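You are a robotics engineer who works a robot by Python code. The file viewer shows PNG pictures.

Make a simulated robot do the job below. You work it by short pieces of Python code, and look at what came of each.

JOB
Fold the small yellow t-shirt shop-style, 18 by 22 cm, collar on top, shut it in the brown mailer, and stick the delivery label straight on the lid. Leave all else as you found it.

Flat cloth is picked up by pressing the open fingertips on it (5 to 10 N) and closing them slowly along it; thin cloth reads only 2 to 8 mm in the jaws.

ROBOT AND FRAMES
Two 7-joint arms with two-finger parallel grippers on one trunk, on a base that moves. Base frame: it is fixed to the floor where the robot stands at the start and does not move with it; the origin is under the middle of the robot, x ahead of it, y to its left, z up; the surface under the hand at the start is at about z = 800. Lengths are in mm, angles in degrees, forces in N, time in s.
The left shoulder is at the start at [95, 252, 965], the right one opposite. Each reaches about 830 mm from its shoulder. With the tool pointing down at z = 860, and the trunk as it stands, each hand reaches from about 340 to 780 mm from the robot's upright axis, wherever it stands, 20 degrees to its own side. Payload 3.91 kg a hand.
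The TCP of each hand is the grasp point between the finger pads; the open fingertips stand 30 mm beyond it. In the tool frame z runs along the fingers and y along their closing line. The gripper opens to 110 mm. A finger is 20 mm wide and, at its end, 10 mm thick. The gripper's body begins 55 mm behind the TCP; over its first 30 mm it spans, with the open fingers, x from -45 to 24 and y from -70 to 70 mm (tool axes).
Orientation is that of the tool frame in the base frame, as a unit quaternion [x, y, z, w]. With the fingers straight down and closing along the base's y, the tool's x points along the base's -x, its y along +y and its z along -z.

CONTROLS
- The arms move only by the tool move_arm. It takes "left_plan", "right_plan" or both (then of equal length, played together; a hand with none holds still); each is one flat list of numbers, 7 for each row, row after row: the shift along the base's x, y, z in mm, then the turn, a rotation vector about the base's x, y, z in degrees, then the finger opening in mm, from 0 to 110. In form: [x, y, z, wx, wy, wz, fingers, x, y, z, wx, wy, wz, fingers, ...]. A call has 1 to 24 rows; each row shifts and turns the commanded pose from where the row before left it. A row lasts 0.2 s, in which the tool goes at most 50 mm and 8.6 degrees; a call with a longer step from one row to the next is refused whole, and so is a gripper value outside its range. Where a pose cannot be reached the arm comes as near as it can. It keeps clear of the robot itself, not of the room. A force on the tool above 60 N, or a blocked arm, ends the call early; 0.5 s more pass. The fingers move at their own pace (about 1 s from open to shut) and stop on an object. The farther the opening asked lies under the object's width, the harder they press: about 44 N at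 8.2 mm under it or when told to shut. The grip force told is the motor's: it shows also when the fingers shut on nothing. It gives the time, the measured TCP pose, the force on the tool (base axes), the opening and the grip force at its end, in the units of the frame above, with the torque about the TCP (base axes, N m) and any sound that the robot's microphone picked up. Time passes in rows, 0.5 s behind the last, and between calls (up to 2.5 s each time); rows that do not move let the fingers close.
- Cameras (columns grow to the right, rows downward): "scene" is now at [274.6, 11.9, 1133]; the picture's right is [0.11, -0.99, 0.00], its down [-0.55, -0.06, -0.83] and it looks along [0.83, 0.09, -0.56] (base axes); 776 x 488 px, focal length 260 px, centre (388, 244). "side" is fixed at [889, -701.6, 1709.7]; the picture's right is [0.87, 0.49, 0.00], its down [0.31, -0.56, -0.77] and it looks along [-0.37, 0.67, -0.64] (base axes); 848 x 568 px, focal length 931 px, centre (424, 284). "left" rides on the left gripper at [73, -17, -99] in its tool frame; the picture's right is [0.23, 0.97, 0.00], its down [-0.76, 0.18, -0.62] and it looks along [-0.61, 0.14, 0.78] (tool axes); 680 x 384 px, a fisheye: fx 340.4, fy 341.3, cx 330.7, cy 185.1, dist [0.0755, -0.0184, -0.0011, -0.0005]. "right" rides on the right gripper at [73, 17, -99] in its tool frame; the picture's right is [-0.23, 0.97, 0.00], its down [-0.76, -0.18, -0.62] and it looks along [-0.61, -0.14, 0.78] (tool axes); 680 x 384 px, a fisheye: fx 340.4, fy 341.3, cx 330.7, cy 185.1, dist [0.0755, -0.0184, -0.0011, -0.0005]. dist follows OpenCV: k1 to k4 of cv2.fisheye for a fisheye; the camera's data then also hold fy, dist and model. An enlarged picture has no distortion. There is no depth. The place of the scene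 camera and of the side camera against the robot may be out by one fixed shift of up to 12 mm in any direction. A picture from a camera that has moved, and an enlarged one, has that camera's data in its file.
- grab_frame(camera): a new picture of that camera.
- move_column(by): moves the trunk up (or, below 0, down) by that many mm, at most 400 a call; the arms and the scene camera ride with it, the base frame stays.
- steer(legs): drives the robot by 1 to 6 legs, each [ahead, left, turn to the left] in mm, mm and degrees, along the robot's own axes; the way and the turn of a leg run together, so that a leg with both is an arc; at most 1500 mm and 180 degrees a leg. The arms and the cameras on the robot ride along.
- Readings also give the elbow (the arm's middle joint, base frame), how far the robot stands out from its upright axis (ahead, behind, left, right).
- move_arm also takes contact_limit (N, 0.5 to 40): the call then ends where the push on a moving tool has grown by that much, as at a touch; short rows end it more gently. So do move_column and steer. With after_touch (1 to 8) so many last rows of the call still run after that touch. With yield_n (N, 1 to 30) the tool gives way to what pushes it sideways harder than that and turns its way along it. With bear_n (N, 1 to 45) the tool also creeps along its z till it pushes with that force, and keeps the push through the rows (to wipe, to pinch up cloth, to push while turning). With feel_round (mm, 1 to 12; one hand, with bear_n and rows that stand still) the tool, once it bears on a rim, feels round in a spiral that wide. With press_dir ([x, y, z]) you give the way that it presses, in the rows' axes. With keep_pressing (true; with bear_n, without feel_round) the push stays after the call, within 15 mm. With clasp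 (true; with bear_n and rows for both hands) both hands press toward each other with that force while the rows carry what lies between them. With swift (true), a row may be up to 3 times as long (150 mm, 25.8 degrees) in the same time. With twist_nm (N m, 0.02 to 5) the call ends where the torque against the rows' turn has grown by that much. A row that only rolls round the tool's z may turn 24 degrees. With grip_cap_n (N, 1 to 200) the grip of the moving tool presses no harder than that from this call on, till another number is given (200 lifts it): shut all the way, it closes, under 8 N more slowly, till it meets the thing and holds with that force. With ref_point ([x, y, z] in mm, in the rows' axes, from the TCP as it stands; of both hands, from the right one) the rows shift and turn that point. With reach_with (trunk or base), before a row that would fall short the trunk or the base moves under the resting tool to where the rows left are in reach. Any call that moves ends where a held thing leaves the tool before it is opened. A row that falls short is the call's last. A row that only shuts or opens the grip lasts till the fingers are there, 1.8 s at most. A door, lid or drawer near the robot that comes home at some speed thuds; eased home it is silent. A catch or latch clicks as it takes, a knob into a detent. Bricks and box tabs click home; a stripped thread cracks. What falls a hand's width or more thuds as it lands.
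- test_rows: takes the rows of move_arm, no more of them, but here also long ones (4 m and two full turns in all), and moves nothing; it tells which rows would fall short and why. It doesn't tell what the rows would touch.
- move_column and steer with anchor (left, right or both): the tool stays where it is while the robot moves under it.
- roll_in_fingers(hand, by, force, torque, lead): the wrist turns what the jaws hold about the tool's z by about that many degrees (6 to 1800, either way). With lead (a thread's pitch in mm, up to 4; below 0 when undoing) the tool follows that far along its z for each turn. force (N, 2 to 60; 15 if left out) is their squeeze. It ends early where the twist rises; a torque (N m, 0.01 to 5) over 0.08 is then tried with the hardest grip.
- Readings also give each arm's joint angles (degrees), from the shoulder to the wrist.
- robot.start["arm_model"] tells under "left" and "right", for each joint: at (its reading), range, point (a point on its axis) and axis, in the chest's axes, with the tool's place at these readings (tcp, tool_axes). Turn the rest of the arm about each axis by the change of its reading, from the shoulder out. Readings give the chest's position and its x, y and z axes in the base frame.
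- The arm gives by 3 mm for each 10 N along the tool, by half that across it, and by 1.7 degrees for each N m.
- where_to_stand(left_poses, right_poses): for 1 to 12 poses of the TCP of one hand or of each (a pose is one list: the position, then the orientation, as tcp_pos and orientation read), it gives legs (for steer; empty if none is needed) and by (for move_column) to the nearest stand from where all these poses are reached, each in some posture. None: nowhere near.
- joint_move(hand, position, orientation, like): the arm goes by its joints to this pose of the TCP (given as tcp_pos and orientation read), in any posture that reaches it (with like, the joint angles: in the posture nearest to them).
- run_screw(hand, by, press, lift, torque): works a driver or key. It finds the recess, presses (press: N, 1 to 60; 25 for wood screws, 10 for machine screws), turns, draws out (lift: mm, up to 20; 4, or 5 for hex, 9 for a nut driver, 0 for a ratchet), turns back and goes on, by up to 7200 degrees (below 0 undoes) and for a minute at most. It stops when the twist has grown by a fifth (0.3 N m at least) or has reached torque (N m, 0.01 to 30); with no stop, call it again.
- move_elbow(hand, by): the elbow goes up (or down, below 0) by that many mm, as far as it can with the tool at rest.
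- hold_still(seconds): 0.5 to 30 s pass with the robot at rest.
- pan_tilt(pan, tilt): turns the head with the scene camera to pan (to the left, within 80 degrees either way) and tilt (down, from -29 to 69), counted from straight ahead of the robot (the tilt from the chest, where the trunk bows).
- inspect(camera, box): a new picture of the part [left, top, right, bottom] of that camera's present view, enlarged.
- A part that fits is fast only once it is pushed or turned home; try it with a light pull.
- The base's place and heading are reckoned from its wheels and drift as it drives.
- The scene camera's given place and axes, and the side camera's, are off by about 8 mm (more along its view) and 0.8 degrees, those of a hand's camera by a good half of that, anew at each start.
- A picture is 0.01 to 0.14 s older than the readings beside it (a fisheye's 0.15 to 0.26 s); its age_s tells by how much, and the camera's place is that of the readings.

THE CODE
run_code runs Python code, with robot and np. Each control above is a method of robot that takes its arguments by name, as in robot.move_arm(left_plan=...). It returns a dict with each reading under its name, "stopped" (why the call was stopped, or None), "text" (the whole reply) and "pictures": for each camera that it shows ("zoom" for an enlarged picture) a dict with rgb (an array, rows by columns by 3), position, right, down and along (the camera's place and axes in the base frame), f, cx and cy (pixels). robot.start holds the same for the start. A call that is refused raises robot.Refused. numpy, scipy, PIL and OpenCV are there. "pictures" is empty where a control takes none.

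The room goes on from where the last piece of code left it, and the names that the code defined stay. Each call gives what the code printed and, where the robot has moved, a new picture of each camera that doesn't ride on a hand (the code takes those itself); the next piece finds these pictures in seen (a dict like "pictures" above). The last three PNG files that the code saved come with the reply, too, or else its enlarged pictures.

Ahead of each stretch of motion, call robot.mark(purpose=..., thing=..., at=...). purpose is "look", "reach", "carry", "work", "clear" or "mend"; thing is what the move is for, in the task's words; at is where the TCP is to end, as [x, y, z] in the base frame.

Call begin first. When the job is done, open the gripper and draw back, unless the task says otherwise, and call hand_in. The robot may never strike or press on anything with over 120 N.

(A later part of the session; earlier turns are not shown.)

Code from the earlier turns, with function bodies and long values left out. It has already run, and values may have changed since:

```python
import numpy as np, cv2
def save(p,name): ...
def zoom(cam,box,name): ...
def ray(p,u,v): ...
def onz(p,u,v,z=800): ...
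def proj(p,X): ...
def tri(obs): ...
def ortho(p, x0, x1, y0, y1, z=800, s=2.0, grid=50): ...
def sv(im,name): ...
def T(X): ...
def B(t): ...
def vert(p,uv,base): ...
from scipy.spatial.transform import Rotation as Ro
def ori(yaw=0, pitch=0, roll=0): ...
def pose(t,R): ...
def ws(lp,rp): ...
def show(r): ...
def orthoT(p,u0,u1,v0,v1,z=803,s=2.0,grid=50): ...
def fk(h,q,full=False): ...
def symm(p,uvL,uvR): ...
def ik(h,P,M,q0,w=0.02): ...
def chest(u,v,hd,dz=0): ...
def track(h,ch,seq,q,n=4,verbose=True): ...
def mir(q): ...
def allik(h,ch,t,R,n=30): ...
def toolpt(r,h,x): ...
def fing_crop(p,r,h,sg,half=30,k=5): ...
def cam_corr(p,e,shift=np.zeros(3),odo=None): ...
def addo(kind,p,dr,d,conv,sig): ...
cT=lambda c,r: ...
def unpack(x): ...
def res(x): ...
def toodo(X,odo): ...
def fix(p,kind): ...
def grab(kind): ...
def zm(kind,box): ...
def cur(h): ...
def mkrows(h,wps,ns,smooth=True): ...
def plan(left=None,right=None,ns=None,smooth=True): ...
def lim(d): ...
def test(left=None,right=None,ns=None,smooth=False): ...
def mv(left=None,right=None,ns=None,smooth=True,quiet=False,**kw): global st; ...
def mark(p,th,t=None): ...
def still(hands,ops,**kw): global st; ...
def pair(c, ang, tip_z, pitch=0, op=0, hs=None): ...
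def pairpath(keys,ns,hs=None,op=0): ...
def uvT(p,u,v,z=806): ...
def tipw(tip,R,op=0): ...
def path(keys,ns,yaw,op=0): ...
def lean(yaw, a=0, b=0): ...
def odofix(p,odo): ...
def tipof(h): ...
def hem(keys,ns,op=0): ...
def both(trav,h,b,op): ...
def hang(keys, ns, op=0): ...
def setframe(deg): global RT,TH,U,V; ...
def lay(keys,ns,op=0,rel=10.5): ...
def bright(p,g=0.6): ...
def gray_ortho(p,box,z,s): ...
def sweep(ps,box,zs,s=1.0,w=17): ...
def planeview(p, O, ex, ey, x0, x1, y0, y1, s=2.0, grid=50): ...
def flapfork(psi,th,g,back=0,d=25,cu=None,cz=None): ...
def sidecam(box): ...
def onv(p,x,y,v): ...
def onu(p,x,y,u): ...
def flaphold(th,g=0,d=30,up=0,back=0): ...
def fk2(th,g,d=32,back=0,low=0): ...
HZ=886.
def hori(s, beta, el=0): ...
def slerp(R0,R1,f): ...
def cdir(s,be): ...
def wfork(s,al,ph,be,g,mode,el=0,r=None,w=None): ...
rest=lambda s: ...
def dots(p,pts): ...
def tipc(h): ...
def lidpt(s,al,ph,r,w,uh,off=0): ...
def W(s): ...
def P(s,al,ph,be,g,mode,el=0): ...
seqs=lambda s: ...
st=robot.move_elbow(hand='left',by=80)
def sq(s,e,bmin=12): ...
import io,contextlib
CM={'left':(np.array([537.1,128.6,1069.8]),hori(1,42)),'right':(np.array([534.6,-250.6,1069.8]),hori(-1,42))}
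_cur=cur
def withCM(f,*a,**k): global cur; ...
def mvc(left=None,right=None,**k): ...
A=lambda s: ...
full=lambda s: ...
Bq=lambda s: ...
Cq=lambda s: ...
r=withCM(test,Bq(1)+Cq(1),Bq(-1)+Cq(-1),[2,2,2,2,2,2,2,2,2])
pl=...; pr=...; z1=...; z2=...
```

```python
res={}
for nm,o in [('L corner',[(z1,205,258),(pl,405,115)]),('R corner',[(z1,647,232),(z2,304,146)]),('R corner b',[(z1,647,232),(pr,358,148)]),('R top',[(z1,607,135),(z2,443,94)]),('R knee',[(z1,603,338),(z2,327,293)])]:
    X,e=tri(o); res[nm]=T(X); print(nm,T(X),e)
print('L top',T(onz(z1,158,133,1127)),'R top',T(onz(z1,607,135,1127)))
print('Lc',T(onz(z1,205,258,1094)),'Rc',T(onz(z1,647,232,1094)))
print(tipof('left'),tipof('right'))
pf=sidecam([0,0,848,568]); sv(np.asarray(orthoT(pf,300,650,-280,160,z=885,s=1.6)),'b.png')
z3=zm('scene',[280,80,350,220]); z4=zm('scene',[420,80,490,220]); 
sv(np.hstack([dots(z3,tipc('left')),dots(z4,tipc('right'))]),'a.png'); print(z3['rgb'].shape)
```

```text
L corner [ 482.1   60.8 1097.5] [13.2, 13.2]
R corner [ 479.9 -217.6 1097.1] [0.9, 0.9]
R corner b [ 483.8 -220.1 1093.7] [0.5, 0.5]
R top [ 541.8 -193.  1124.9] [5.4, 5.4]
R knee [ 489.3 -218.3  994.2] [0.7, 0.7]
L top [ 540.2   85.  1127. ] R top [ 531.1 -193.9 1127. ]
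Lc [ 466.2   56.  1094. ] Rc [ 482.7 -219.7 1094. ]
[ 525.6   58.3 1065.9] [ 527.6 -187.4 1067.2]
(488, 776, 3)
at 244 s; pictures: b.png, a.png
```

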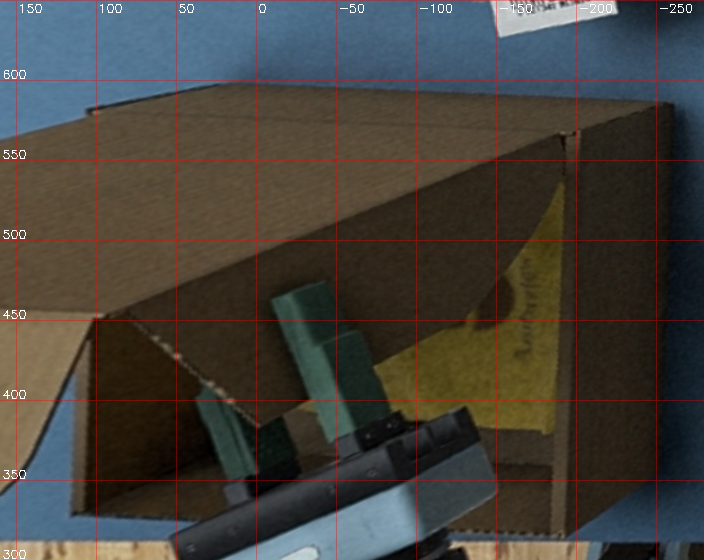

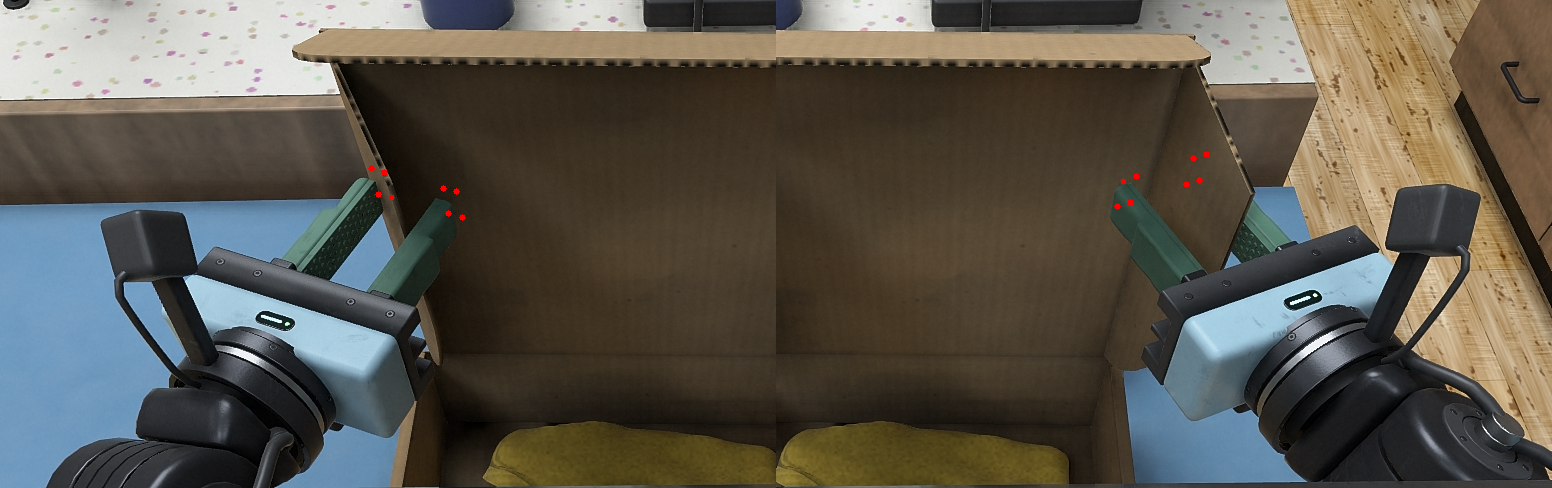

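```python
WS={1:36.5,-1:24.}; CV={1:81.6-1.4,-1:-200.8+1.3}; UH={1:585.2,-1:578.0}
print(P(1,84.5,104,23,34,'out')[0],CM['left'][0], P(-1,84.5,64,23,34,'out')[0],CM['right'][0])
R1=[P(-1,84,82,7,34,'out'),P(-1,83,99,-8,34,'out')]
L1=[P(1,84,104,23,34,'out'),P(1,83,104,23,34,'out')]
R2=[P(-1,72,99,-8,34,'out'),P(-1,60,99,-7,34,'out'),P(-1,51,99,8,38,'out'),P(-1,42,99,28,46,'out'),P(-1,33,99,46,56,'out')]
L2=[P(1,72,103,25,34,'out'),P(1,60,103,30,38,'out'),P(1,51,103,35,42,'out'),P(1,42,103,41,46,'out'),P(1,33,103,48,50,'out')]
r=withCM(test,L1+L2,R1+R2,[2,2,2,2,3,3,3])
if 'every row' in r['text']:
    mark('work','mailer lid wings',R1[-1][0])
    mvc(L1,R1,ns=[3,3])
    pr=grab('right'); pl=grab('left'); z1=zm('scene',[260,50,510,230]); save(z1,'a.png'); z2=sidecam([280,230,540,520]); save(z2,'b.png')
    sv(np.hstack([pl['rgb'][:,150:600],pr['rgb'][:,80:530]]).astype(np.uint8),'c.png')
```

```text
[ 497.6   68.9 1066.7] [ 497.8   68.3 1066.4] [ 505.2 -207.4 1068.1] [ 499.8 -197.2 1067.1]
every row is in reach
L tcp(T) [ 493.5   70.1 1064.7] z [0.92, -0.39, 0.0] y [-0.39, -0.92, -0.0] F [-0.1  2.2  1. ] open 34.6 grip 1.3 q [6.1, -2.6, -7.3, 125.1, -154.6, 36.5, -23.8] elb [ 46.9 175.  922.1]
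R tcp(T) [ 504.  -176.  1066.9] z [0.99, -0.14, -0.0] y [-0.14, -0.99, 0.0] F [-0.9 -2.3 -1.4] open 34.9 grip 1.2 q [27.7, 16.2, -47.8, 117.7, -50.1, -67.8, -118.9] elb [ 148.5 -382.7  953.9]
t 245.5 base(T) [ 15.9 -58.6] hd 0.7 chest [   7.   -56.9 1258.1] [0.9692, 0.1971, -0.1475] trunk [-508.0, 6.0] out [520.0, 280.0, 310.0, 400.0] stopped: None
{"left joints allow a turn about the tool's z of": [160.0, -10.0], "right joints allow a turn about the tool's z of": [90.0, -140.0], 'stops so far': 1}
left meas-cmd [ 0.6  1.2 -0.6] [-0.  -0.2  0. ]
right meas-cmd [-0.4  0.2  0.2] [-0.1  0.1  0.1]
at 246 s; pictures: scene, side, a.png, b.png, c.png
```

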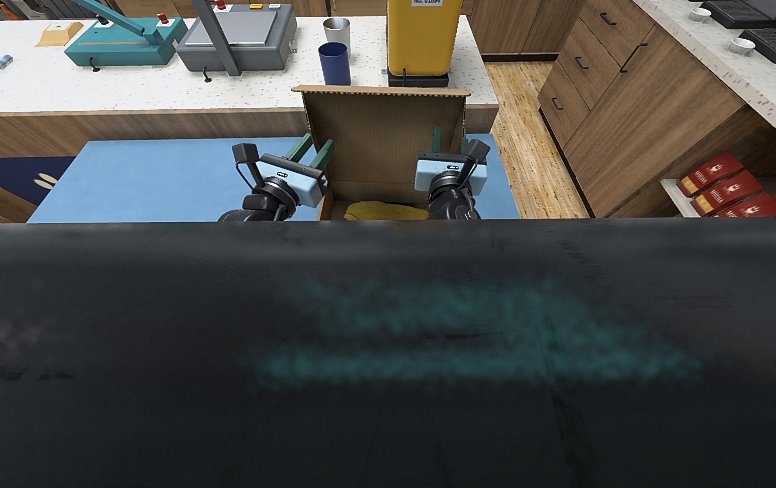

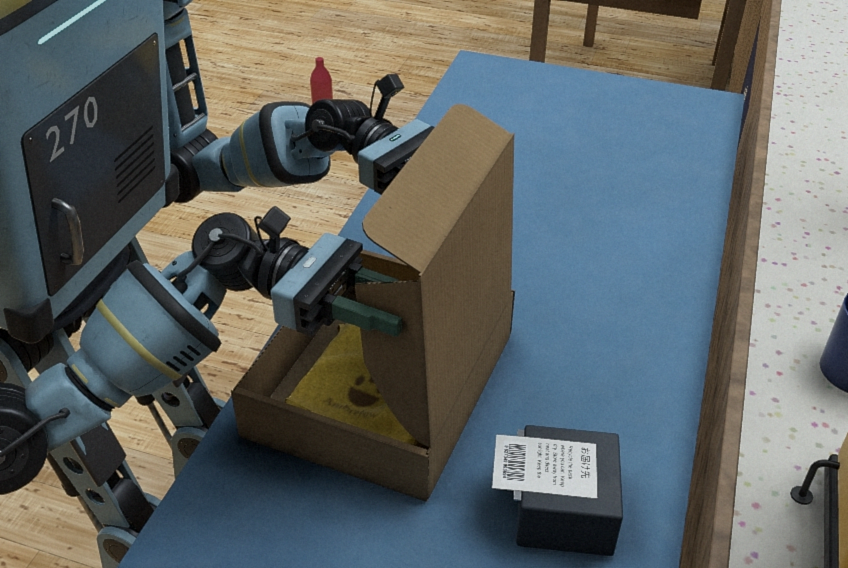

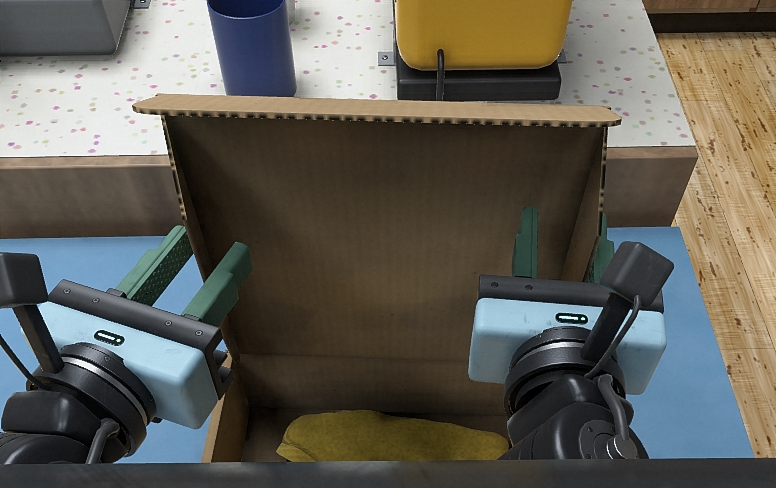

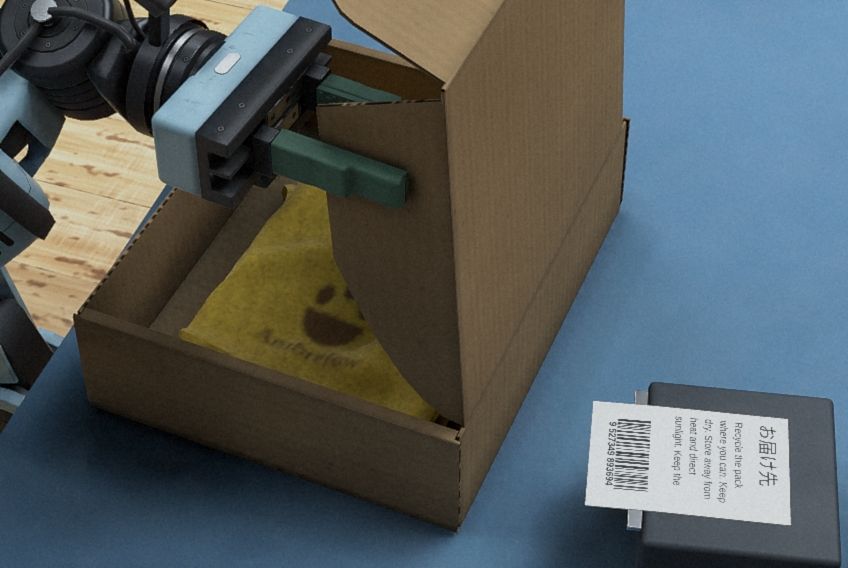

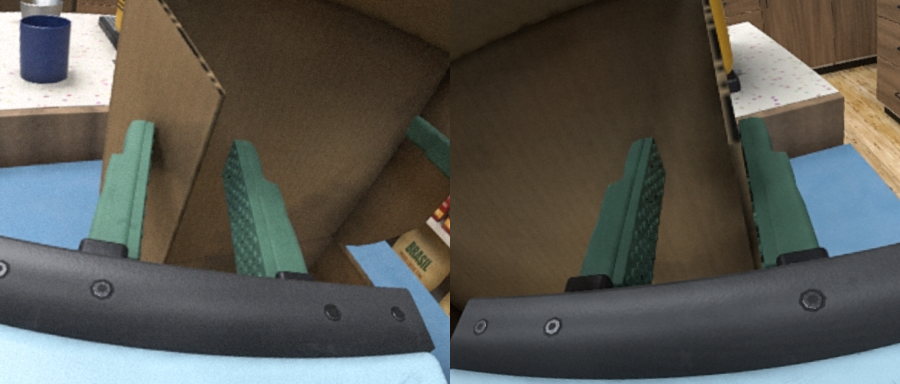

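```python
for nm,o in [('R corner',[(z1,600,228),(z2,316,105)]),('R corner b',[(z2,316,105),(pr,364,140)]),('R top',[(z1,606,127),(z2,440,99)]),('L corner',[(z1,185,222),(pl,374,97)]),('R knee',[(z2,332,257),(z1,570,330)])]:
    X,e=tri(o); print(nm,T(X),e)
print('L top',T(onz(z1,162,117,1128)),'R top',T(onz(z1,606,127,1127)))
print('Lc',T(onz(z1,185,222,1098)),T(onz(pl,374,97,1098)),'Rc',T(onz(z1,600,228,1095)),T(onz(pr,364,140,1095)))
print('BL',T(onz(z2,628,119,885)),'BR',T(onz(z2,460,430,885)),'FR',T(onz(z2,74,316,885)))
print(tipof('left'),tipof('right'))
pf=sidecam([0,0,848,568]); sv(np.asarray(orthoT(pf,290,640,-280,160,z=885,s=1.6)),'b.png')
z3=zm('scene',[285,75,345,225]); z4=zm('scene',[425,75,485,225]); 
sv(np.hstack([z3['rgb'][:,250:530],z4['rgb'][:,250:530]]).astype(np.uint8),'a.png')
```

```text
R corner [ 476.8 -188.  1101.2] [1.3, 1.3]
R corner b [ 475.2 -188.  1099.1] [0.5, 0.5]
R top [ 543.3 -194.3 1126.1] [2.0, 2.0]
L corner [ 491.9   69.5 1104.8] [3.8, 3.8]
R knee [ 487.  -194.3 1001.4] [3.7, 3.7]
L top [ 555.2   84.  1128. ] R top [ 539.2 -194.6 1127. ]
Lc [ 494.5   70.2 1098. ] [ 514.2   55.3 1098. ] Rc [ 486.1 -190.3 1095. ] [ 481.1 -189.1 1095. ]
BL [585.3  99.5 885. ] BR [ 560.6 -198.2  885. ] FR [ 309.6 -190.7  885. ]
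[ 521.1   58.4 1064.8] [ 533.7 -180.1 1066.9]
at 246 s; pictures: b.png, a.png
```

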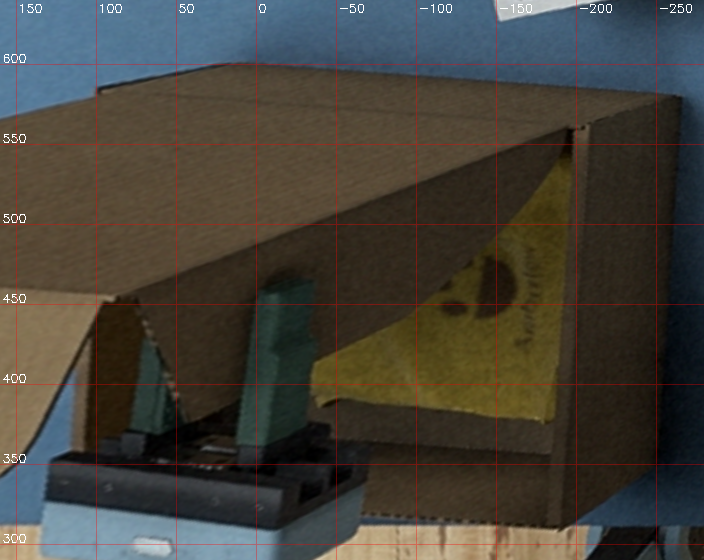

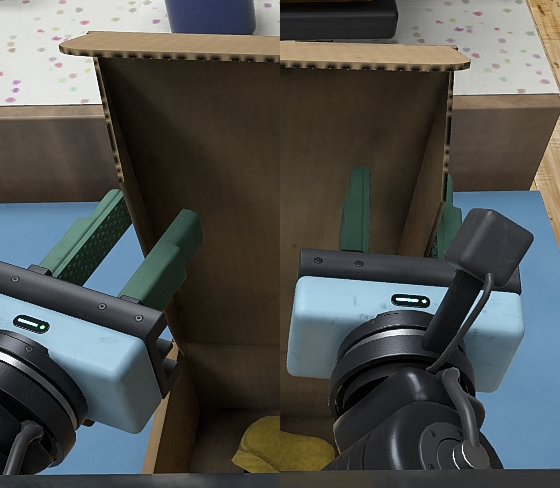

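```python
PSI=-4.0; HG={1:np.array([586.7,83.4,HZ]),-1:np.array([568.1,-198.4,HZ])}; RS={1:184.5,-1:183.0}; WS={1:48.,-1:22.5}
def lp(s,al,ph,r,w,off=0):
    a=np.radians(al); f=np.radians(ph)
    er=np.array([-np.cos(a),0,np.sin(a)]); ni=np.array([-np.sin(a),0,-np.cos(a)]); sv_=np.array([0,s,0.])
    wd=sv_*np.cos(f)+ni*np.sin(f); o=sv_*np.sin(f)-ni*np.cos(f)
    return HG[s]+Ro.from_euler('z',PSI,degrees=True).apply(er*r+wd*w+o*off)
def Q(s,al,ph,be,g,mode,el=0,R=None):
    R=R or hori(s,be,el); c=T(R.apply([0,100,0]))/100; c=c*np.sign(c[1])*s
    tip=lp(s,al,ph,RS[s],WS[s]) if mode=='mid' else lp(s,al,ph,RS[s],WS[s],1.5)-c*g/2
    return tipw(tip,R,g)
def Rwing(s,al,ph,el):
    # pads parallel to the wing, fingers as near as may be to the wanted pitch
    o=lp(s,al,ph,0,0,1)-lp(s,al,ph,0,0,0); d=T(hori(s,-s*PSI+90-ph,el).apply([0,0,100]))/100; d=d-o*(d@o); d/=np.linalg.norm(d)
    y=-s*o; x=np.cross(y,d); return Ro.from_matrix(np.stack([B(x),B(y),B(d)],1))
print(Q(1,85.5,107,23,34,'out')[0],CM['left'][0],'|',Q(-1,85.5,92,-8,34,'out')[0],CM['right'][0])
print(np.degrees((Rwing(-1,85.5,94,0)*hori(-1,-8).inv()).magnitude()))
G=[Q(-1,85.5,95,0,13,'out',R=Rwing(-1,85.5,95,0)),Q(-1,85.5,96,0,0,'mid',R=Rwing(-1,85.5,96,0))]
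als=[76,67,58,51,45,39]; els=[-4,-8,-12,-14,-16,-17]; bl=[24,27,31,35,38,41]; gl=[34,35,37,41,44,47]
R2=[Q(-1,a,97,0,0,'mid',R=Rwing(-1,a,97,e)) for a,e in zip(als,els)]
L2=[Q(1,a,103,b,g,'out') for a,b,g in zip(als,bl,gl)]
L0=[(CM['left'][0],CM['left'][1],34)]*2
r=withCM(test,L0+L2,G+R2,[1,1,2,2,2,2,2,2])
for w in G+R2: print(w[0].round(1),T(w[1].apply([0,0,100])),T(w[1].apply([100,0,0])))
```

```text
[ 491.    71.1 1066.3] [ 492.9   68.9 1065.3] | [ 504.  -175.5 1066.7] [ 504.4 -176.2 1066.7]
0.3138238522196814
every row is in reach
[ 502.8 -184.3 1066.7] [ 98.8 -15.6   0. ] [ -0.1  -0.7 100. ]
[ 502.1 -188.3 1066.7] [ 98.5 -17.3   0. ] [ -0.1  -0.8 100. ]
[ 473.1 -185.4 1056.1] [ 98.  -18.9   7. ] [-7.4 -1.6 99.7]
[ 447.3 -183.7 1041.5] [ 97.3 -18.6  13.9] [-14.6  -2.1  98.9]
[ 423.8 -182.1 1023.1] [ 96.1 -18.2  20.8] [-21.6  -2.6  97.6]
[ 407.5 -181.1 1006.9] [ 95.4 -17.8  24.3] [-25.2  -3.3  96.7]
[ 395.1 -180.3  991.3] [ 94.5 -17.3  27.7] [-28.7  -3.9  95.7]
[ 384.2 -179.7  975. ] [ 94.1 -16.8  29.4] [-30.5  -4.6  95.1]
at 246 s; pictures: scene, side
```

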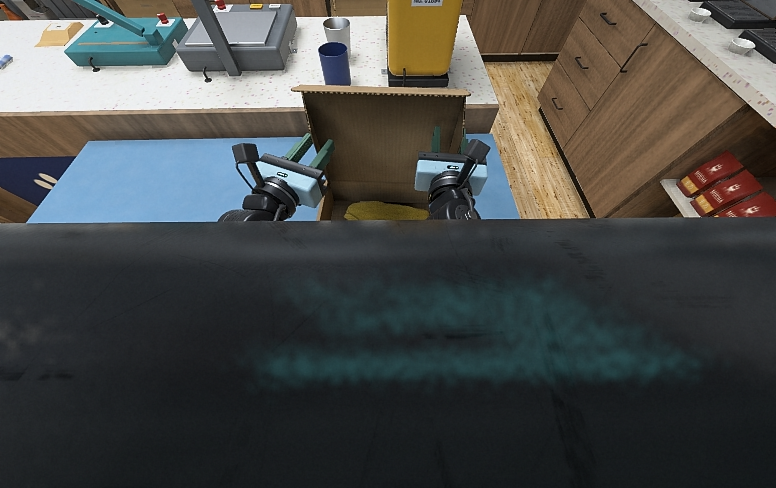

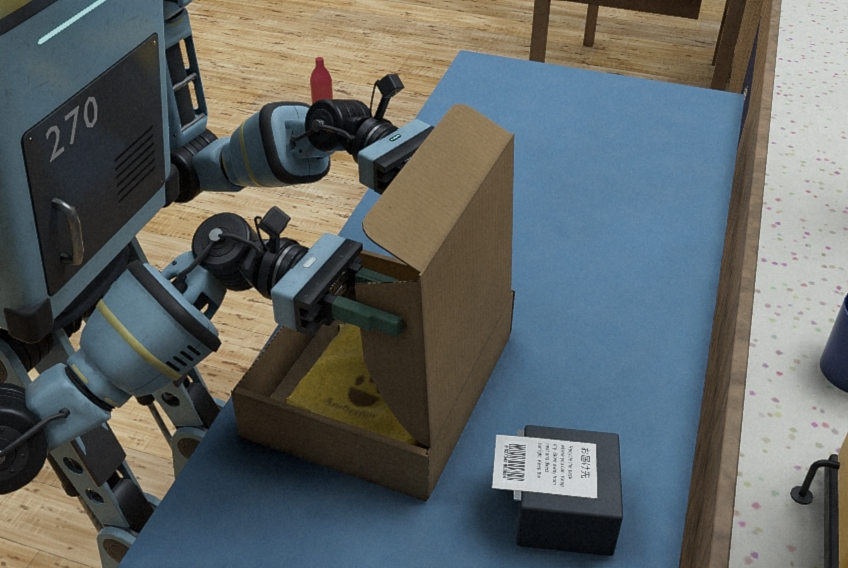

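```python
mark('work','mailer lid',R2[1][0])
mvc(None,G+[G[-1]],ns=[3,2,3],grip_cap_n=10)
if not st['stopped'] and st['right_opening']<7 and np.linalg.norm(st['right_ft_force'])<7:
    mvc(L2[:2],R2[:2],ns=[3,3])
def look():
    global pr,pl,z1,z2
    pr=grab('right'); pl=grab('left'); z1=zm('scene',[260,60,510,230]); save(z1,'a.png'); z2=sidecam([200,200,540,520]); save(z2,'b.png')
    sv(np.hstack([pl['rgb'][:,150:600],pr['rgb'][:,80:530]]).astype(np.uint8),'c.png')
look()
```

```text
L tcp(T) [ 493.5   69.3 1064.9] z [0.92, -0.39, 0.0] y [-0.39, -0.92, 0.0] F [-0.3  2.  -0.1] open 34.6 grip 0.9 q [6.2, -2.6, -7.4, 125.1, -154.7, 36.7, -23.7] elb [ 46.9 175.  922.1]
R tcp(T) [ 501.9 -188.9 1066.4] z [0.98, -0.18, -0.0] y [-0.18, -0.98, -0.01] F [-0.5 -2.6 -0.9] open 5.0 grip 1.1 q [26.9, 16.6, -46.8, 118.3, -50.9, -69.0, -118.4] elb [ 143.3 -385.9  953. ]
t 247.6 base(T) [ 15.9 -58.7] hd 0.7 chest [   7.1  -57.2 1258. ] [0.9692, 0.197, -0.1476] trunk [-508.0, 6.0] out [510.0, 280.0, 310.0, 400.0] stopped: None
{'left_mean force': [-0.44, 1.79, -0.14], 'right_mean force': [-0.18, -2.31, -0.83], "right joints allow a turn about the tool's z of": [90.0, -140.0], 'stops so far': 1}
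left meas-cmd [ 0.6  0.4 -0.4] [ 0. -0.  0.]
right meas-cmd [-0.2 -0.6 -0.3] [-0.1  0.2 -0.1]
L tcp(T) [ 436.3   80.7 1037.1] z [0.89, -0.46, 0.0] y [-0.46, -0.89, 0.0] F [-1.4  1.7  0.7] open 34.5 grip 0.8 q [-4.5, 6.5, -8.4, 130.5, -145.2, 29.7, -26.4] elb [-14.4 228.4 926.1]
R tcp(T) [ 447.4 -183.5 1043.7] z [0.97, -0.19, 0.15] y [-0.18, -0.98, -0.04] F [ 0.2 -1.7  3.5] open 3.1 grip 11.7 q [18.5, 19.0, -52.0, 119.4, -70.5, -67.4, -105.0] elb [  95.9 -397.1  941.1]
t 249.4 base(T) [ 15.9 -58.6] hd 0.7 chest [   6.9  -56.8 1258.1] [0.9692, 0.1971, -0.1474] trunk [-508.0, 6.0] out [460.0, 280.0, 350.0, 410.0] stopped: None
{"left joints allow a turn about the tool's z of": [170.0, -40.0], "right joints allow a turn about the tool's z of": [180.0, -100.0], 'stops so far': 1}
left meas-cmd [ 0.1  0.5 -0.3] [-0.3 -0.1 -0.1]
right meas-cmd [0.2 0.2 2.2] [-0.4 -0.4 -0.1]
at 249 s; pictures: scene, side, a.png, b.png, c.png
```

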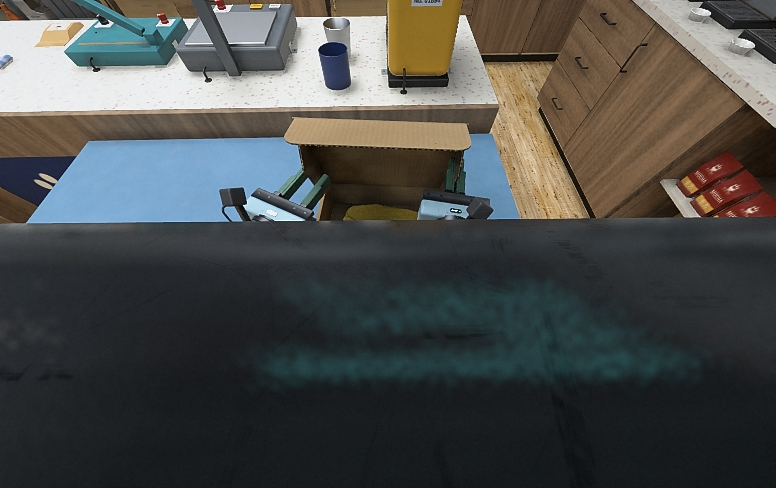

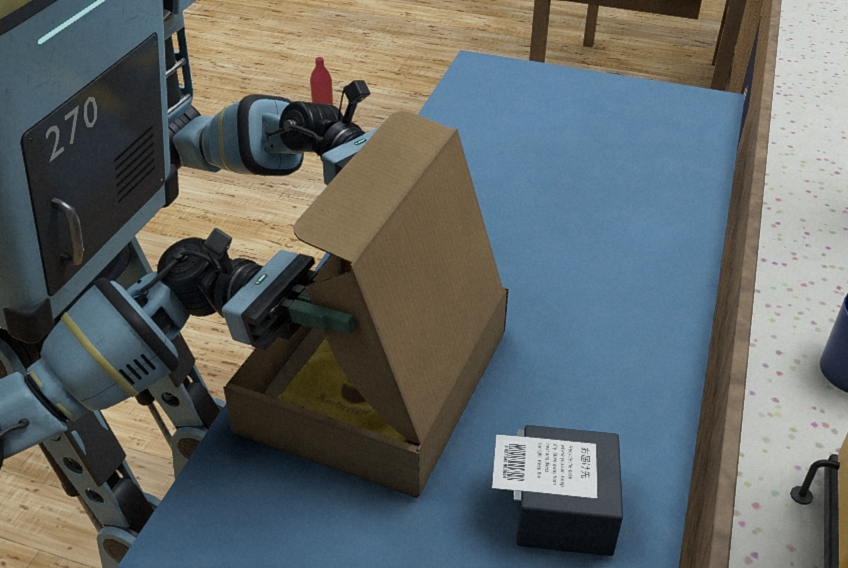

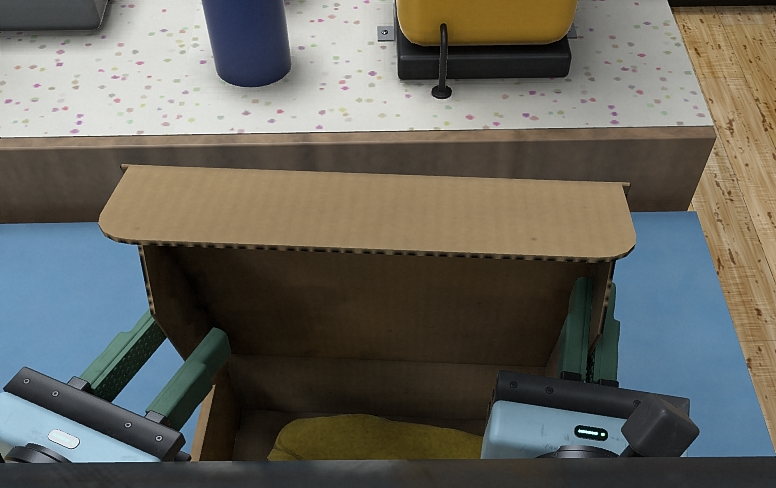

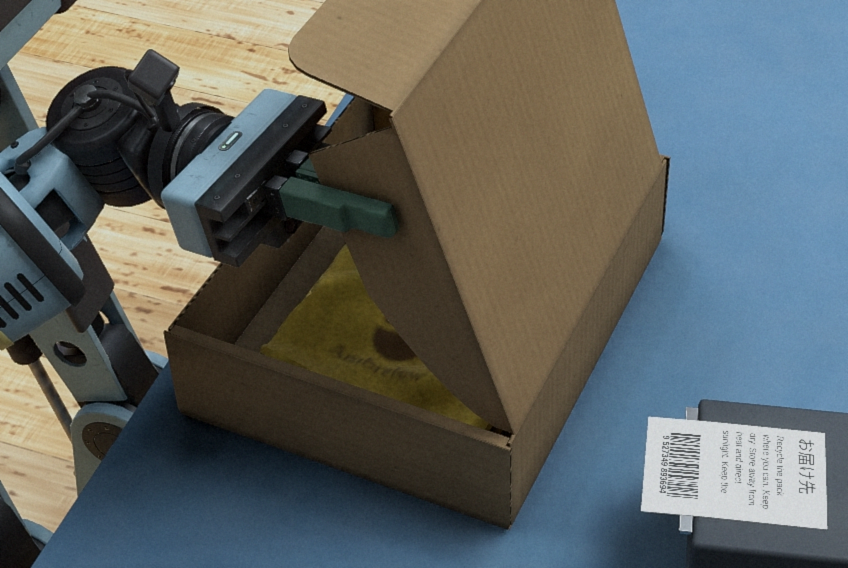

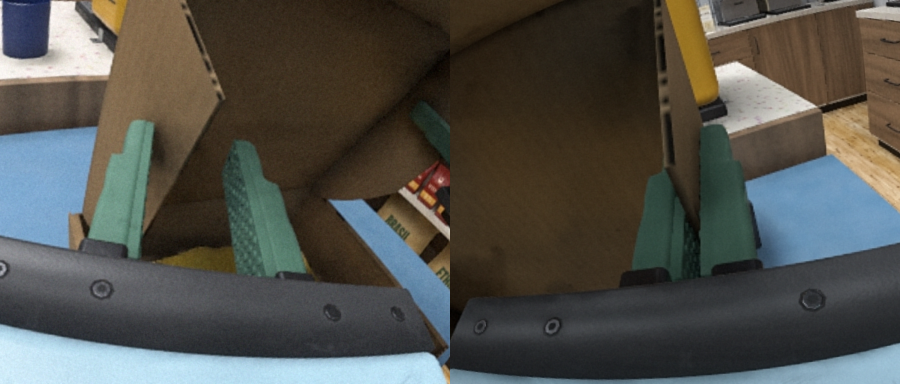

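```python
print('BL',T(onz(z2,668,157,885)),'BR',T(onz(z2,511,437,885)),'FR',T(onz(z2,165,333,885)))
for nm,o in [('R corner',[(z1,601,335),(z2,311,152)]),('R corner b',[(z2,311,152),(pr,298,165)]),('R lidtop',[(z1,629,185),(z2,394,116)]),('L corner',[(z1,152,312),(pl,373,99)])]:
    X,e=tri(o); print(nm,T(X),e)
print('L lidtop',T(onz(z1,122,166,1119)),'R lidtop',T(onz(z1,629,185,1119)))
print(tipof('left'),tipof('right'))
z5=sidecam([370,400,450,470]); save(z5,'a.png')
z6=zm('left',[190,150,370,290]); save(z6,'b.png')
```

```text
BL [575.5 101.1 885. ] BR [ 549.  -197.2  885. ] FR [ 298.6 -188.1  885. ]
R corner [ 414.3 -177.1 1070.1] [1.0, 1.0]
R corner b [ 414.9 -177.8 1069.9] [1.3, 1.3]
R lidtop [ 474.2 -189.3 1123.4] [1.0, 1.0]
L corner [ 433.8   81.9 1078.1] [3.0, 3.0]
L lidtop [ 502.6   95.1 1119. ] R lidtop [ 478.9 -191.9 1119. ]
[ 463.    67.  1037.2] [ 476.6 -189.1 1048.1]
at 249 s; pictures: a.png, b.png
```

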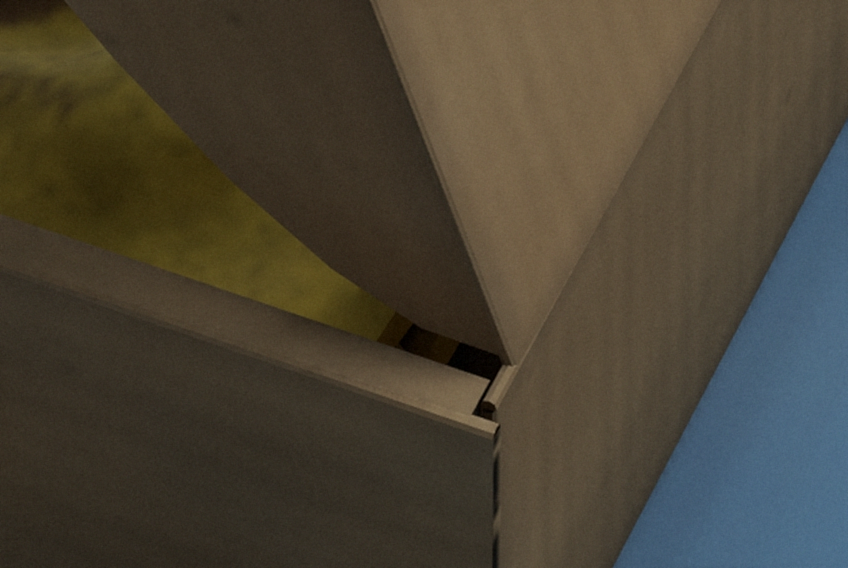

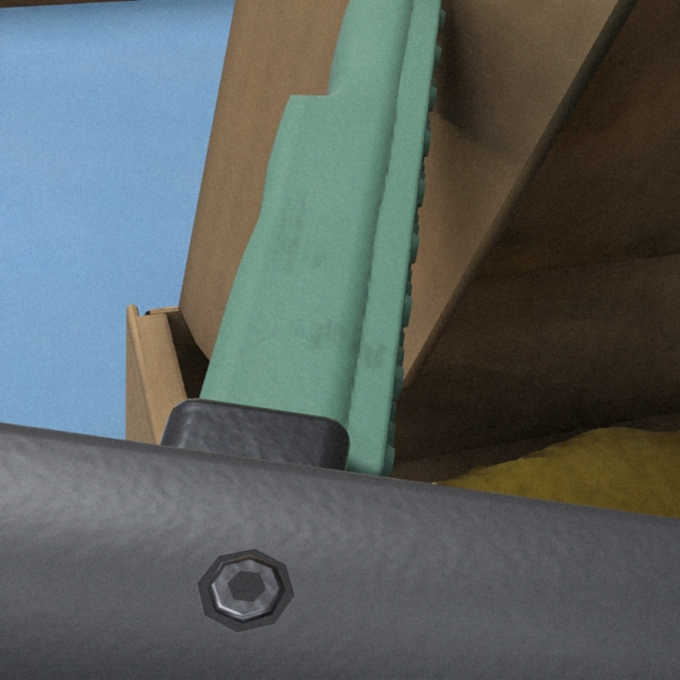

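```python
HG={1:np.array([586.7,84.5,HZ]),-1:np.array([566.1,-197.4,HZ])}; RS={1:184.,-1:181.5}; PSI=-4.2
R2=[Q(-1,a,96,0,0,'mid',R=Rwing(-1,a,96,e)) for a,e in zip(als,els)]
L2=[Q(1,a,102,b,g,'out') for a,b,g in zip(als,bl,gl)]
r=withCM(test,L2[2:],R2[2:],[2,2,2,2])
if 'every row' in r['text']:
    mark('work','mailer lid',R2[3][0])
    mvc(L2[2:4],R2[2:4],ns=[3,3])
    look()
```

```text
every row is in reach
L tcp(T) [397.9  88.3 998.6] z [0.82, -0.57, 0.0] y [-0.57, -0.82, -0.0] F [-0.8  1.5  0.5] open 40.8 grip 0.9 q [-9.7, 24.2, -13.5, 128.5, -129.4, 15.6, -31.3] elb [-34.9 325.3 955. ]
R tcp(T) [ 405.9 -180.9 1007. ] z [0.95, -0.16, 0.25] y [-0.15, -0.99, -0.06] F [-0.6 -1.5  2.6] open 3.1 grip 11.2 q [13.0, 22.1, -56.7, 115.7, -86.1, -67.9, -90.7] elb [  62.9 -412.2  940. ]
t 251.1 base(T) [ 15.9 -58.7] hd 0.7 chest [   6.9  -57.1 1258. ] [0.9692, 0.1971, -0.1475] trunk [-508.0, 6.0] out [420.0, 280.0, 460.0, 430.0] stopped: None
{"left joints allow a turn about the tool's z of": [180.0, -120.0], "right joints allow a turn about the tool's z of": [260.0, -80.0], 'stops so far': 1}
left meas-cmd [ 0.3  0.7 -0.7] [-0.  -0.1  0.1]
right meas-cmd [-0.4 -0.4  1.3] [-0.6 -0.4  0. ]
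at 251 s; pictures: scene, side, a.png, b.png, c.png
```

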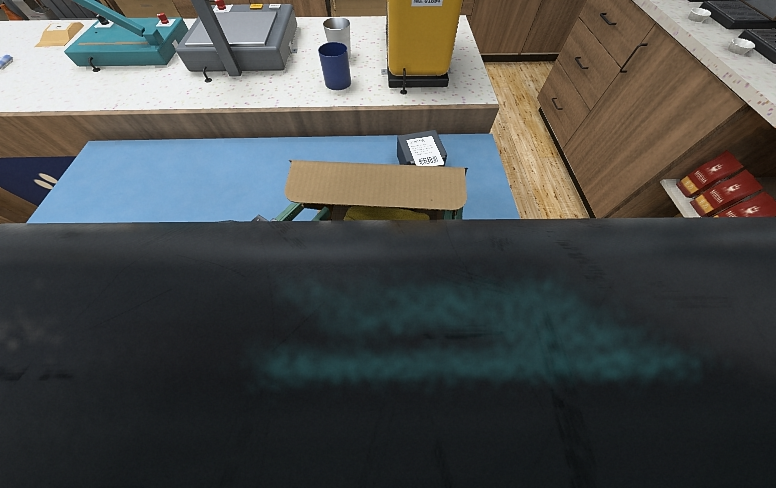

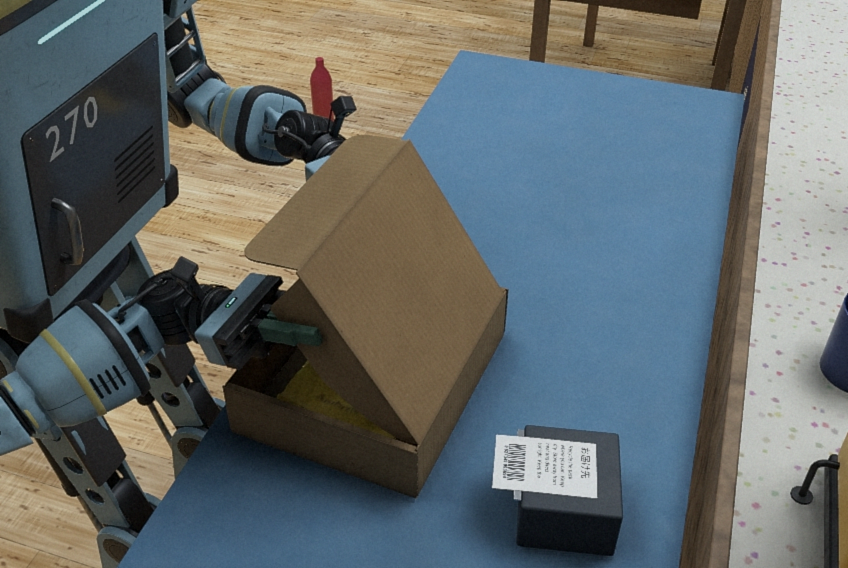

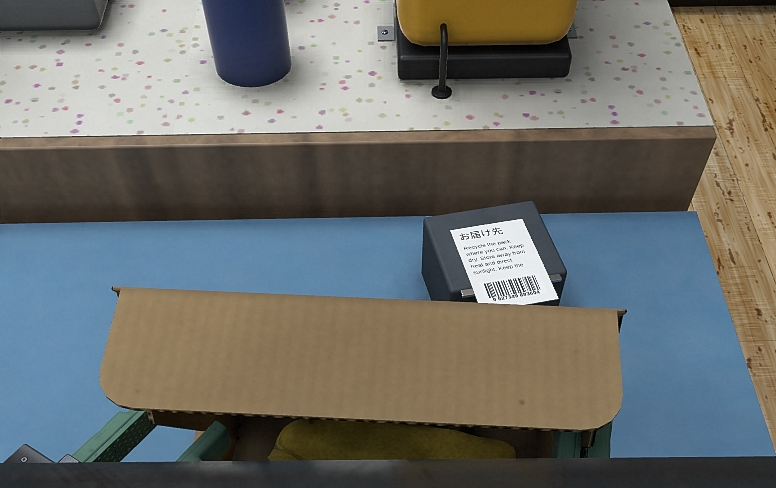

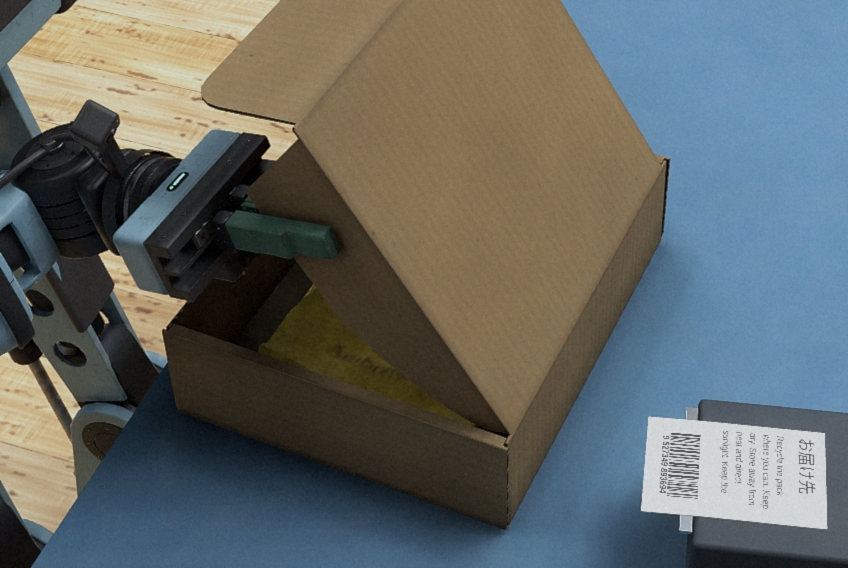

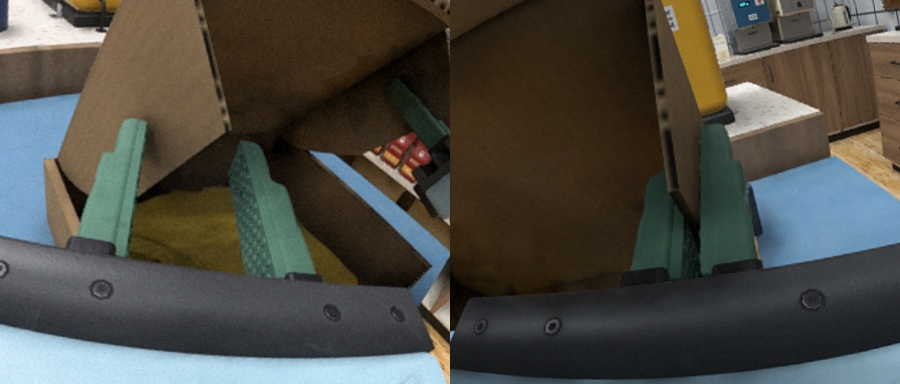

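```python
print('BL',T(onz(z2,668,158,885)),'BR',T(onz(z2,507,439,885)),'FR',T(onz(z2,164,331,885)))
for nm,o in [('R lidtop',[(z1,627,312),(z2,296,132)]),('R corner',[(z2,247,193),(pr,301,190)]),('flap',[(z1,612,424),(z2,203,98)])]:
    X,e=tri(o); print(nm,T(X),e)
print(tipof('left'),tipof('right'))
print('cam R',T(pr['position']),'cam L',T(pl['position']))
print('L corner',T(onz(pl,378,132,1021)))
zz=sidecam([150,230,370,400]); save(zz,'a.png'); save(pl,'b.png'); save(pr,'c.png')
```

```text
BL [575.8 100.  885. ] BR [ 547.1 -199.5  885. ] FR [ 297.1 -186.7  885. ]
R lidtop [ 410.5 -185.9 1091.6] [0.9, 0.9]
R corner [ 368.1 -175.8 1023.1] [0.0, 0.0]
flap [ 340.5 -167.8 1084.5] [1.1, 1.1]
[422.5  71.1 998.6] [ 434.6 -185.7 1014.5]
cam R [ 294.5 -184.1 1052.3] cam L [ 332.   164.5 1080.7]
L corner [ 406.8   71.1 1021. ]
at 251 s; pictures: a.png, b.png, c.png
```

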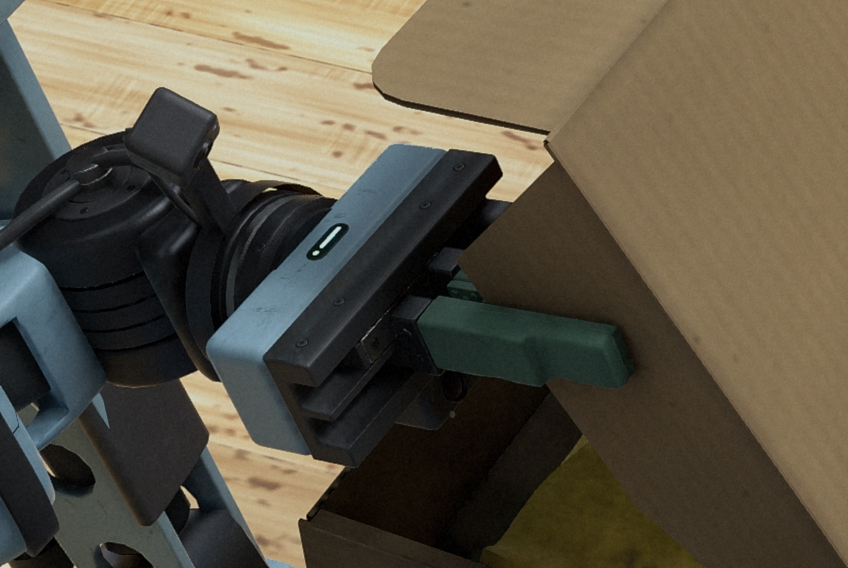

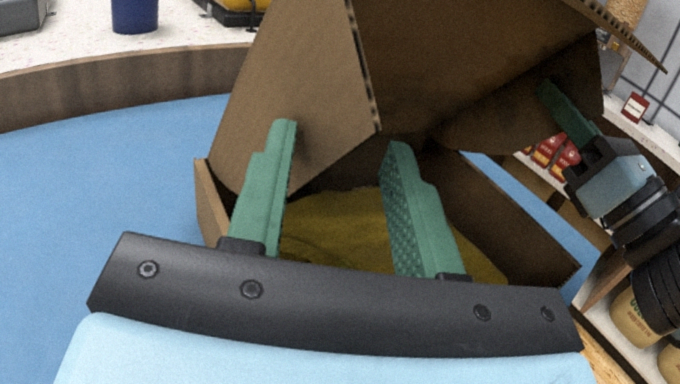

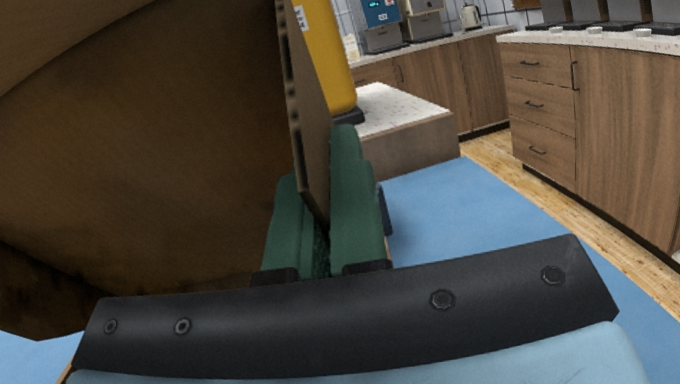

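```python
PSI=-4.8; HG={1:np.array([578.,85.,HZ]),-1:np.array([552.,-196.5,HZ])}
AX=Ro.from_euler('z',PSI,degrees=True).apply([0,1,0])
def swing(s,p,d): return HG[s]+Ro.from_rotvec(-AX*np.radians(d)).apply(p-HG[s])
pRc=CM['right'][0]; RLc=CM['left'][1]
oL=CM['left'][0]+30*T(RLc.apply([0,0,100]))/100+cdir(1,35)*41/2
R3=[];L3=[]
for d,e,b,g in((7,-14.5,38,44),(14.5,-15,42,46)):
    R3.append((swing(-1,pRc,d),Rwing(-1,56.4-d,95,e),0))
    L3.append(tipw(swing(1,oL,d)-cdir(1,b)*g/2,hori(1,b),g))
print([w[0].round(1) for w in R3+L3], np.degrees((R3[0][1]*CM['right'][1].inv()).magnitude()))
r=withCM(test,L3,R3,[2,2])
if 'every row' in r['text']:
    mark('work','mailer lid',R3[-1][0])
    mvc(L3,R3,ns=[3,3])
    pr=grab('right'); pl=grab('left'); z2=sidecam([200,200,540,520]); save(z2,'b.png'); zz=sidecam([130,240,350,410]); save(zz,'a.png'); save(pl,'c.png')
```

```text
[array([ 392.9, -179.3,  987. ]), array([ 381.1, -178.3,  965.2]), array([384.1,  89.4, 980.9]), array([372.6,  92.2, 959.7])] 0.7515191817305933
every row is in reach
L tcp(T) [372.9  92.6 958.8] z [0.75, -0.67, 0.01] y [-0.67, -0.75, 0.0] F [-0.2  1.4 -0.1] open 47.2 grip 0.9 q [-3.6, 46.5, -32.1, 122.7, -118.9, -7.3, -31.1] elb [   8.6  425.  1014.9]
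R tcp(T) [ 380.6 -178.5  966.4] z [0.95, -0.15, 0.26] y [-0.14, -0.99, -0.06] F [-2.2 -1.6  3. ] open 2.9 grip 10.3 q [9.9, 22.7, -59.5, 110.6, -93.1, -70.3, -82.3] elb [  43.9 -415.   939.1]
t 252.9 base(T) [ 15.9 -58.7] hd 0.7 chest [   6.6  -57.  1258. ] [0.9693, 0.1971, -0.1472] trunk [-508.0, 6.0] out [400.0, 280.0, 570.0, 430.0] stopped: None
{"left joints allow a turn about the tool's z of": [180.0, -220.0], "right joints allow a turn about the tool's z of": [250.0, -90.0], 'stops so far': 1}
left meas-cmd [ 0.3  0.4 -0.9] [-0.4 -0.1  0.3]
right meas-cmd [-0.5 -0.2  1.2] [-0.3 -0.1 -0.1]
at 253 s; pictures: scene, side, b.png, a.png, c.png
```

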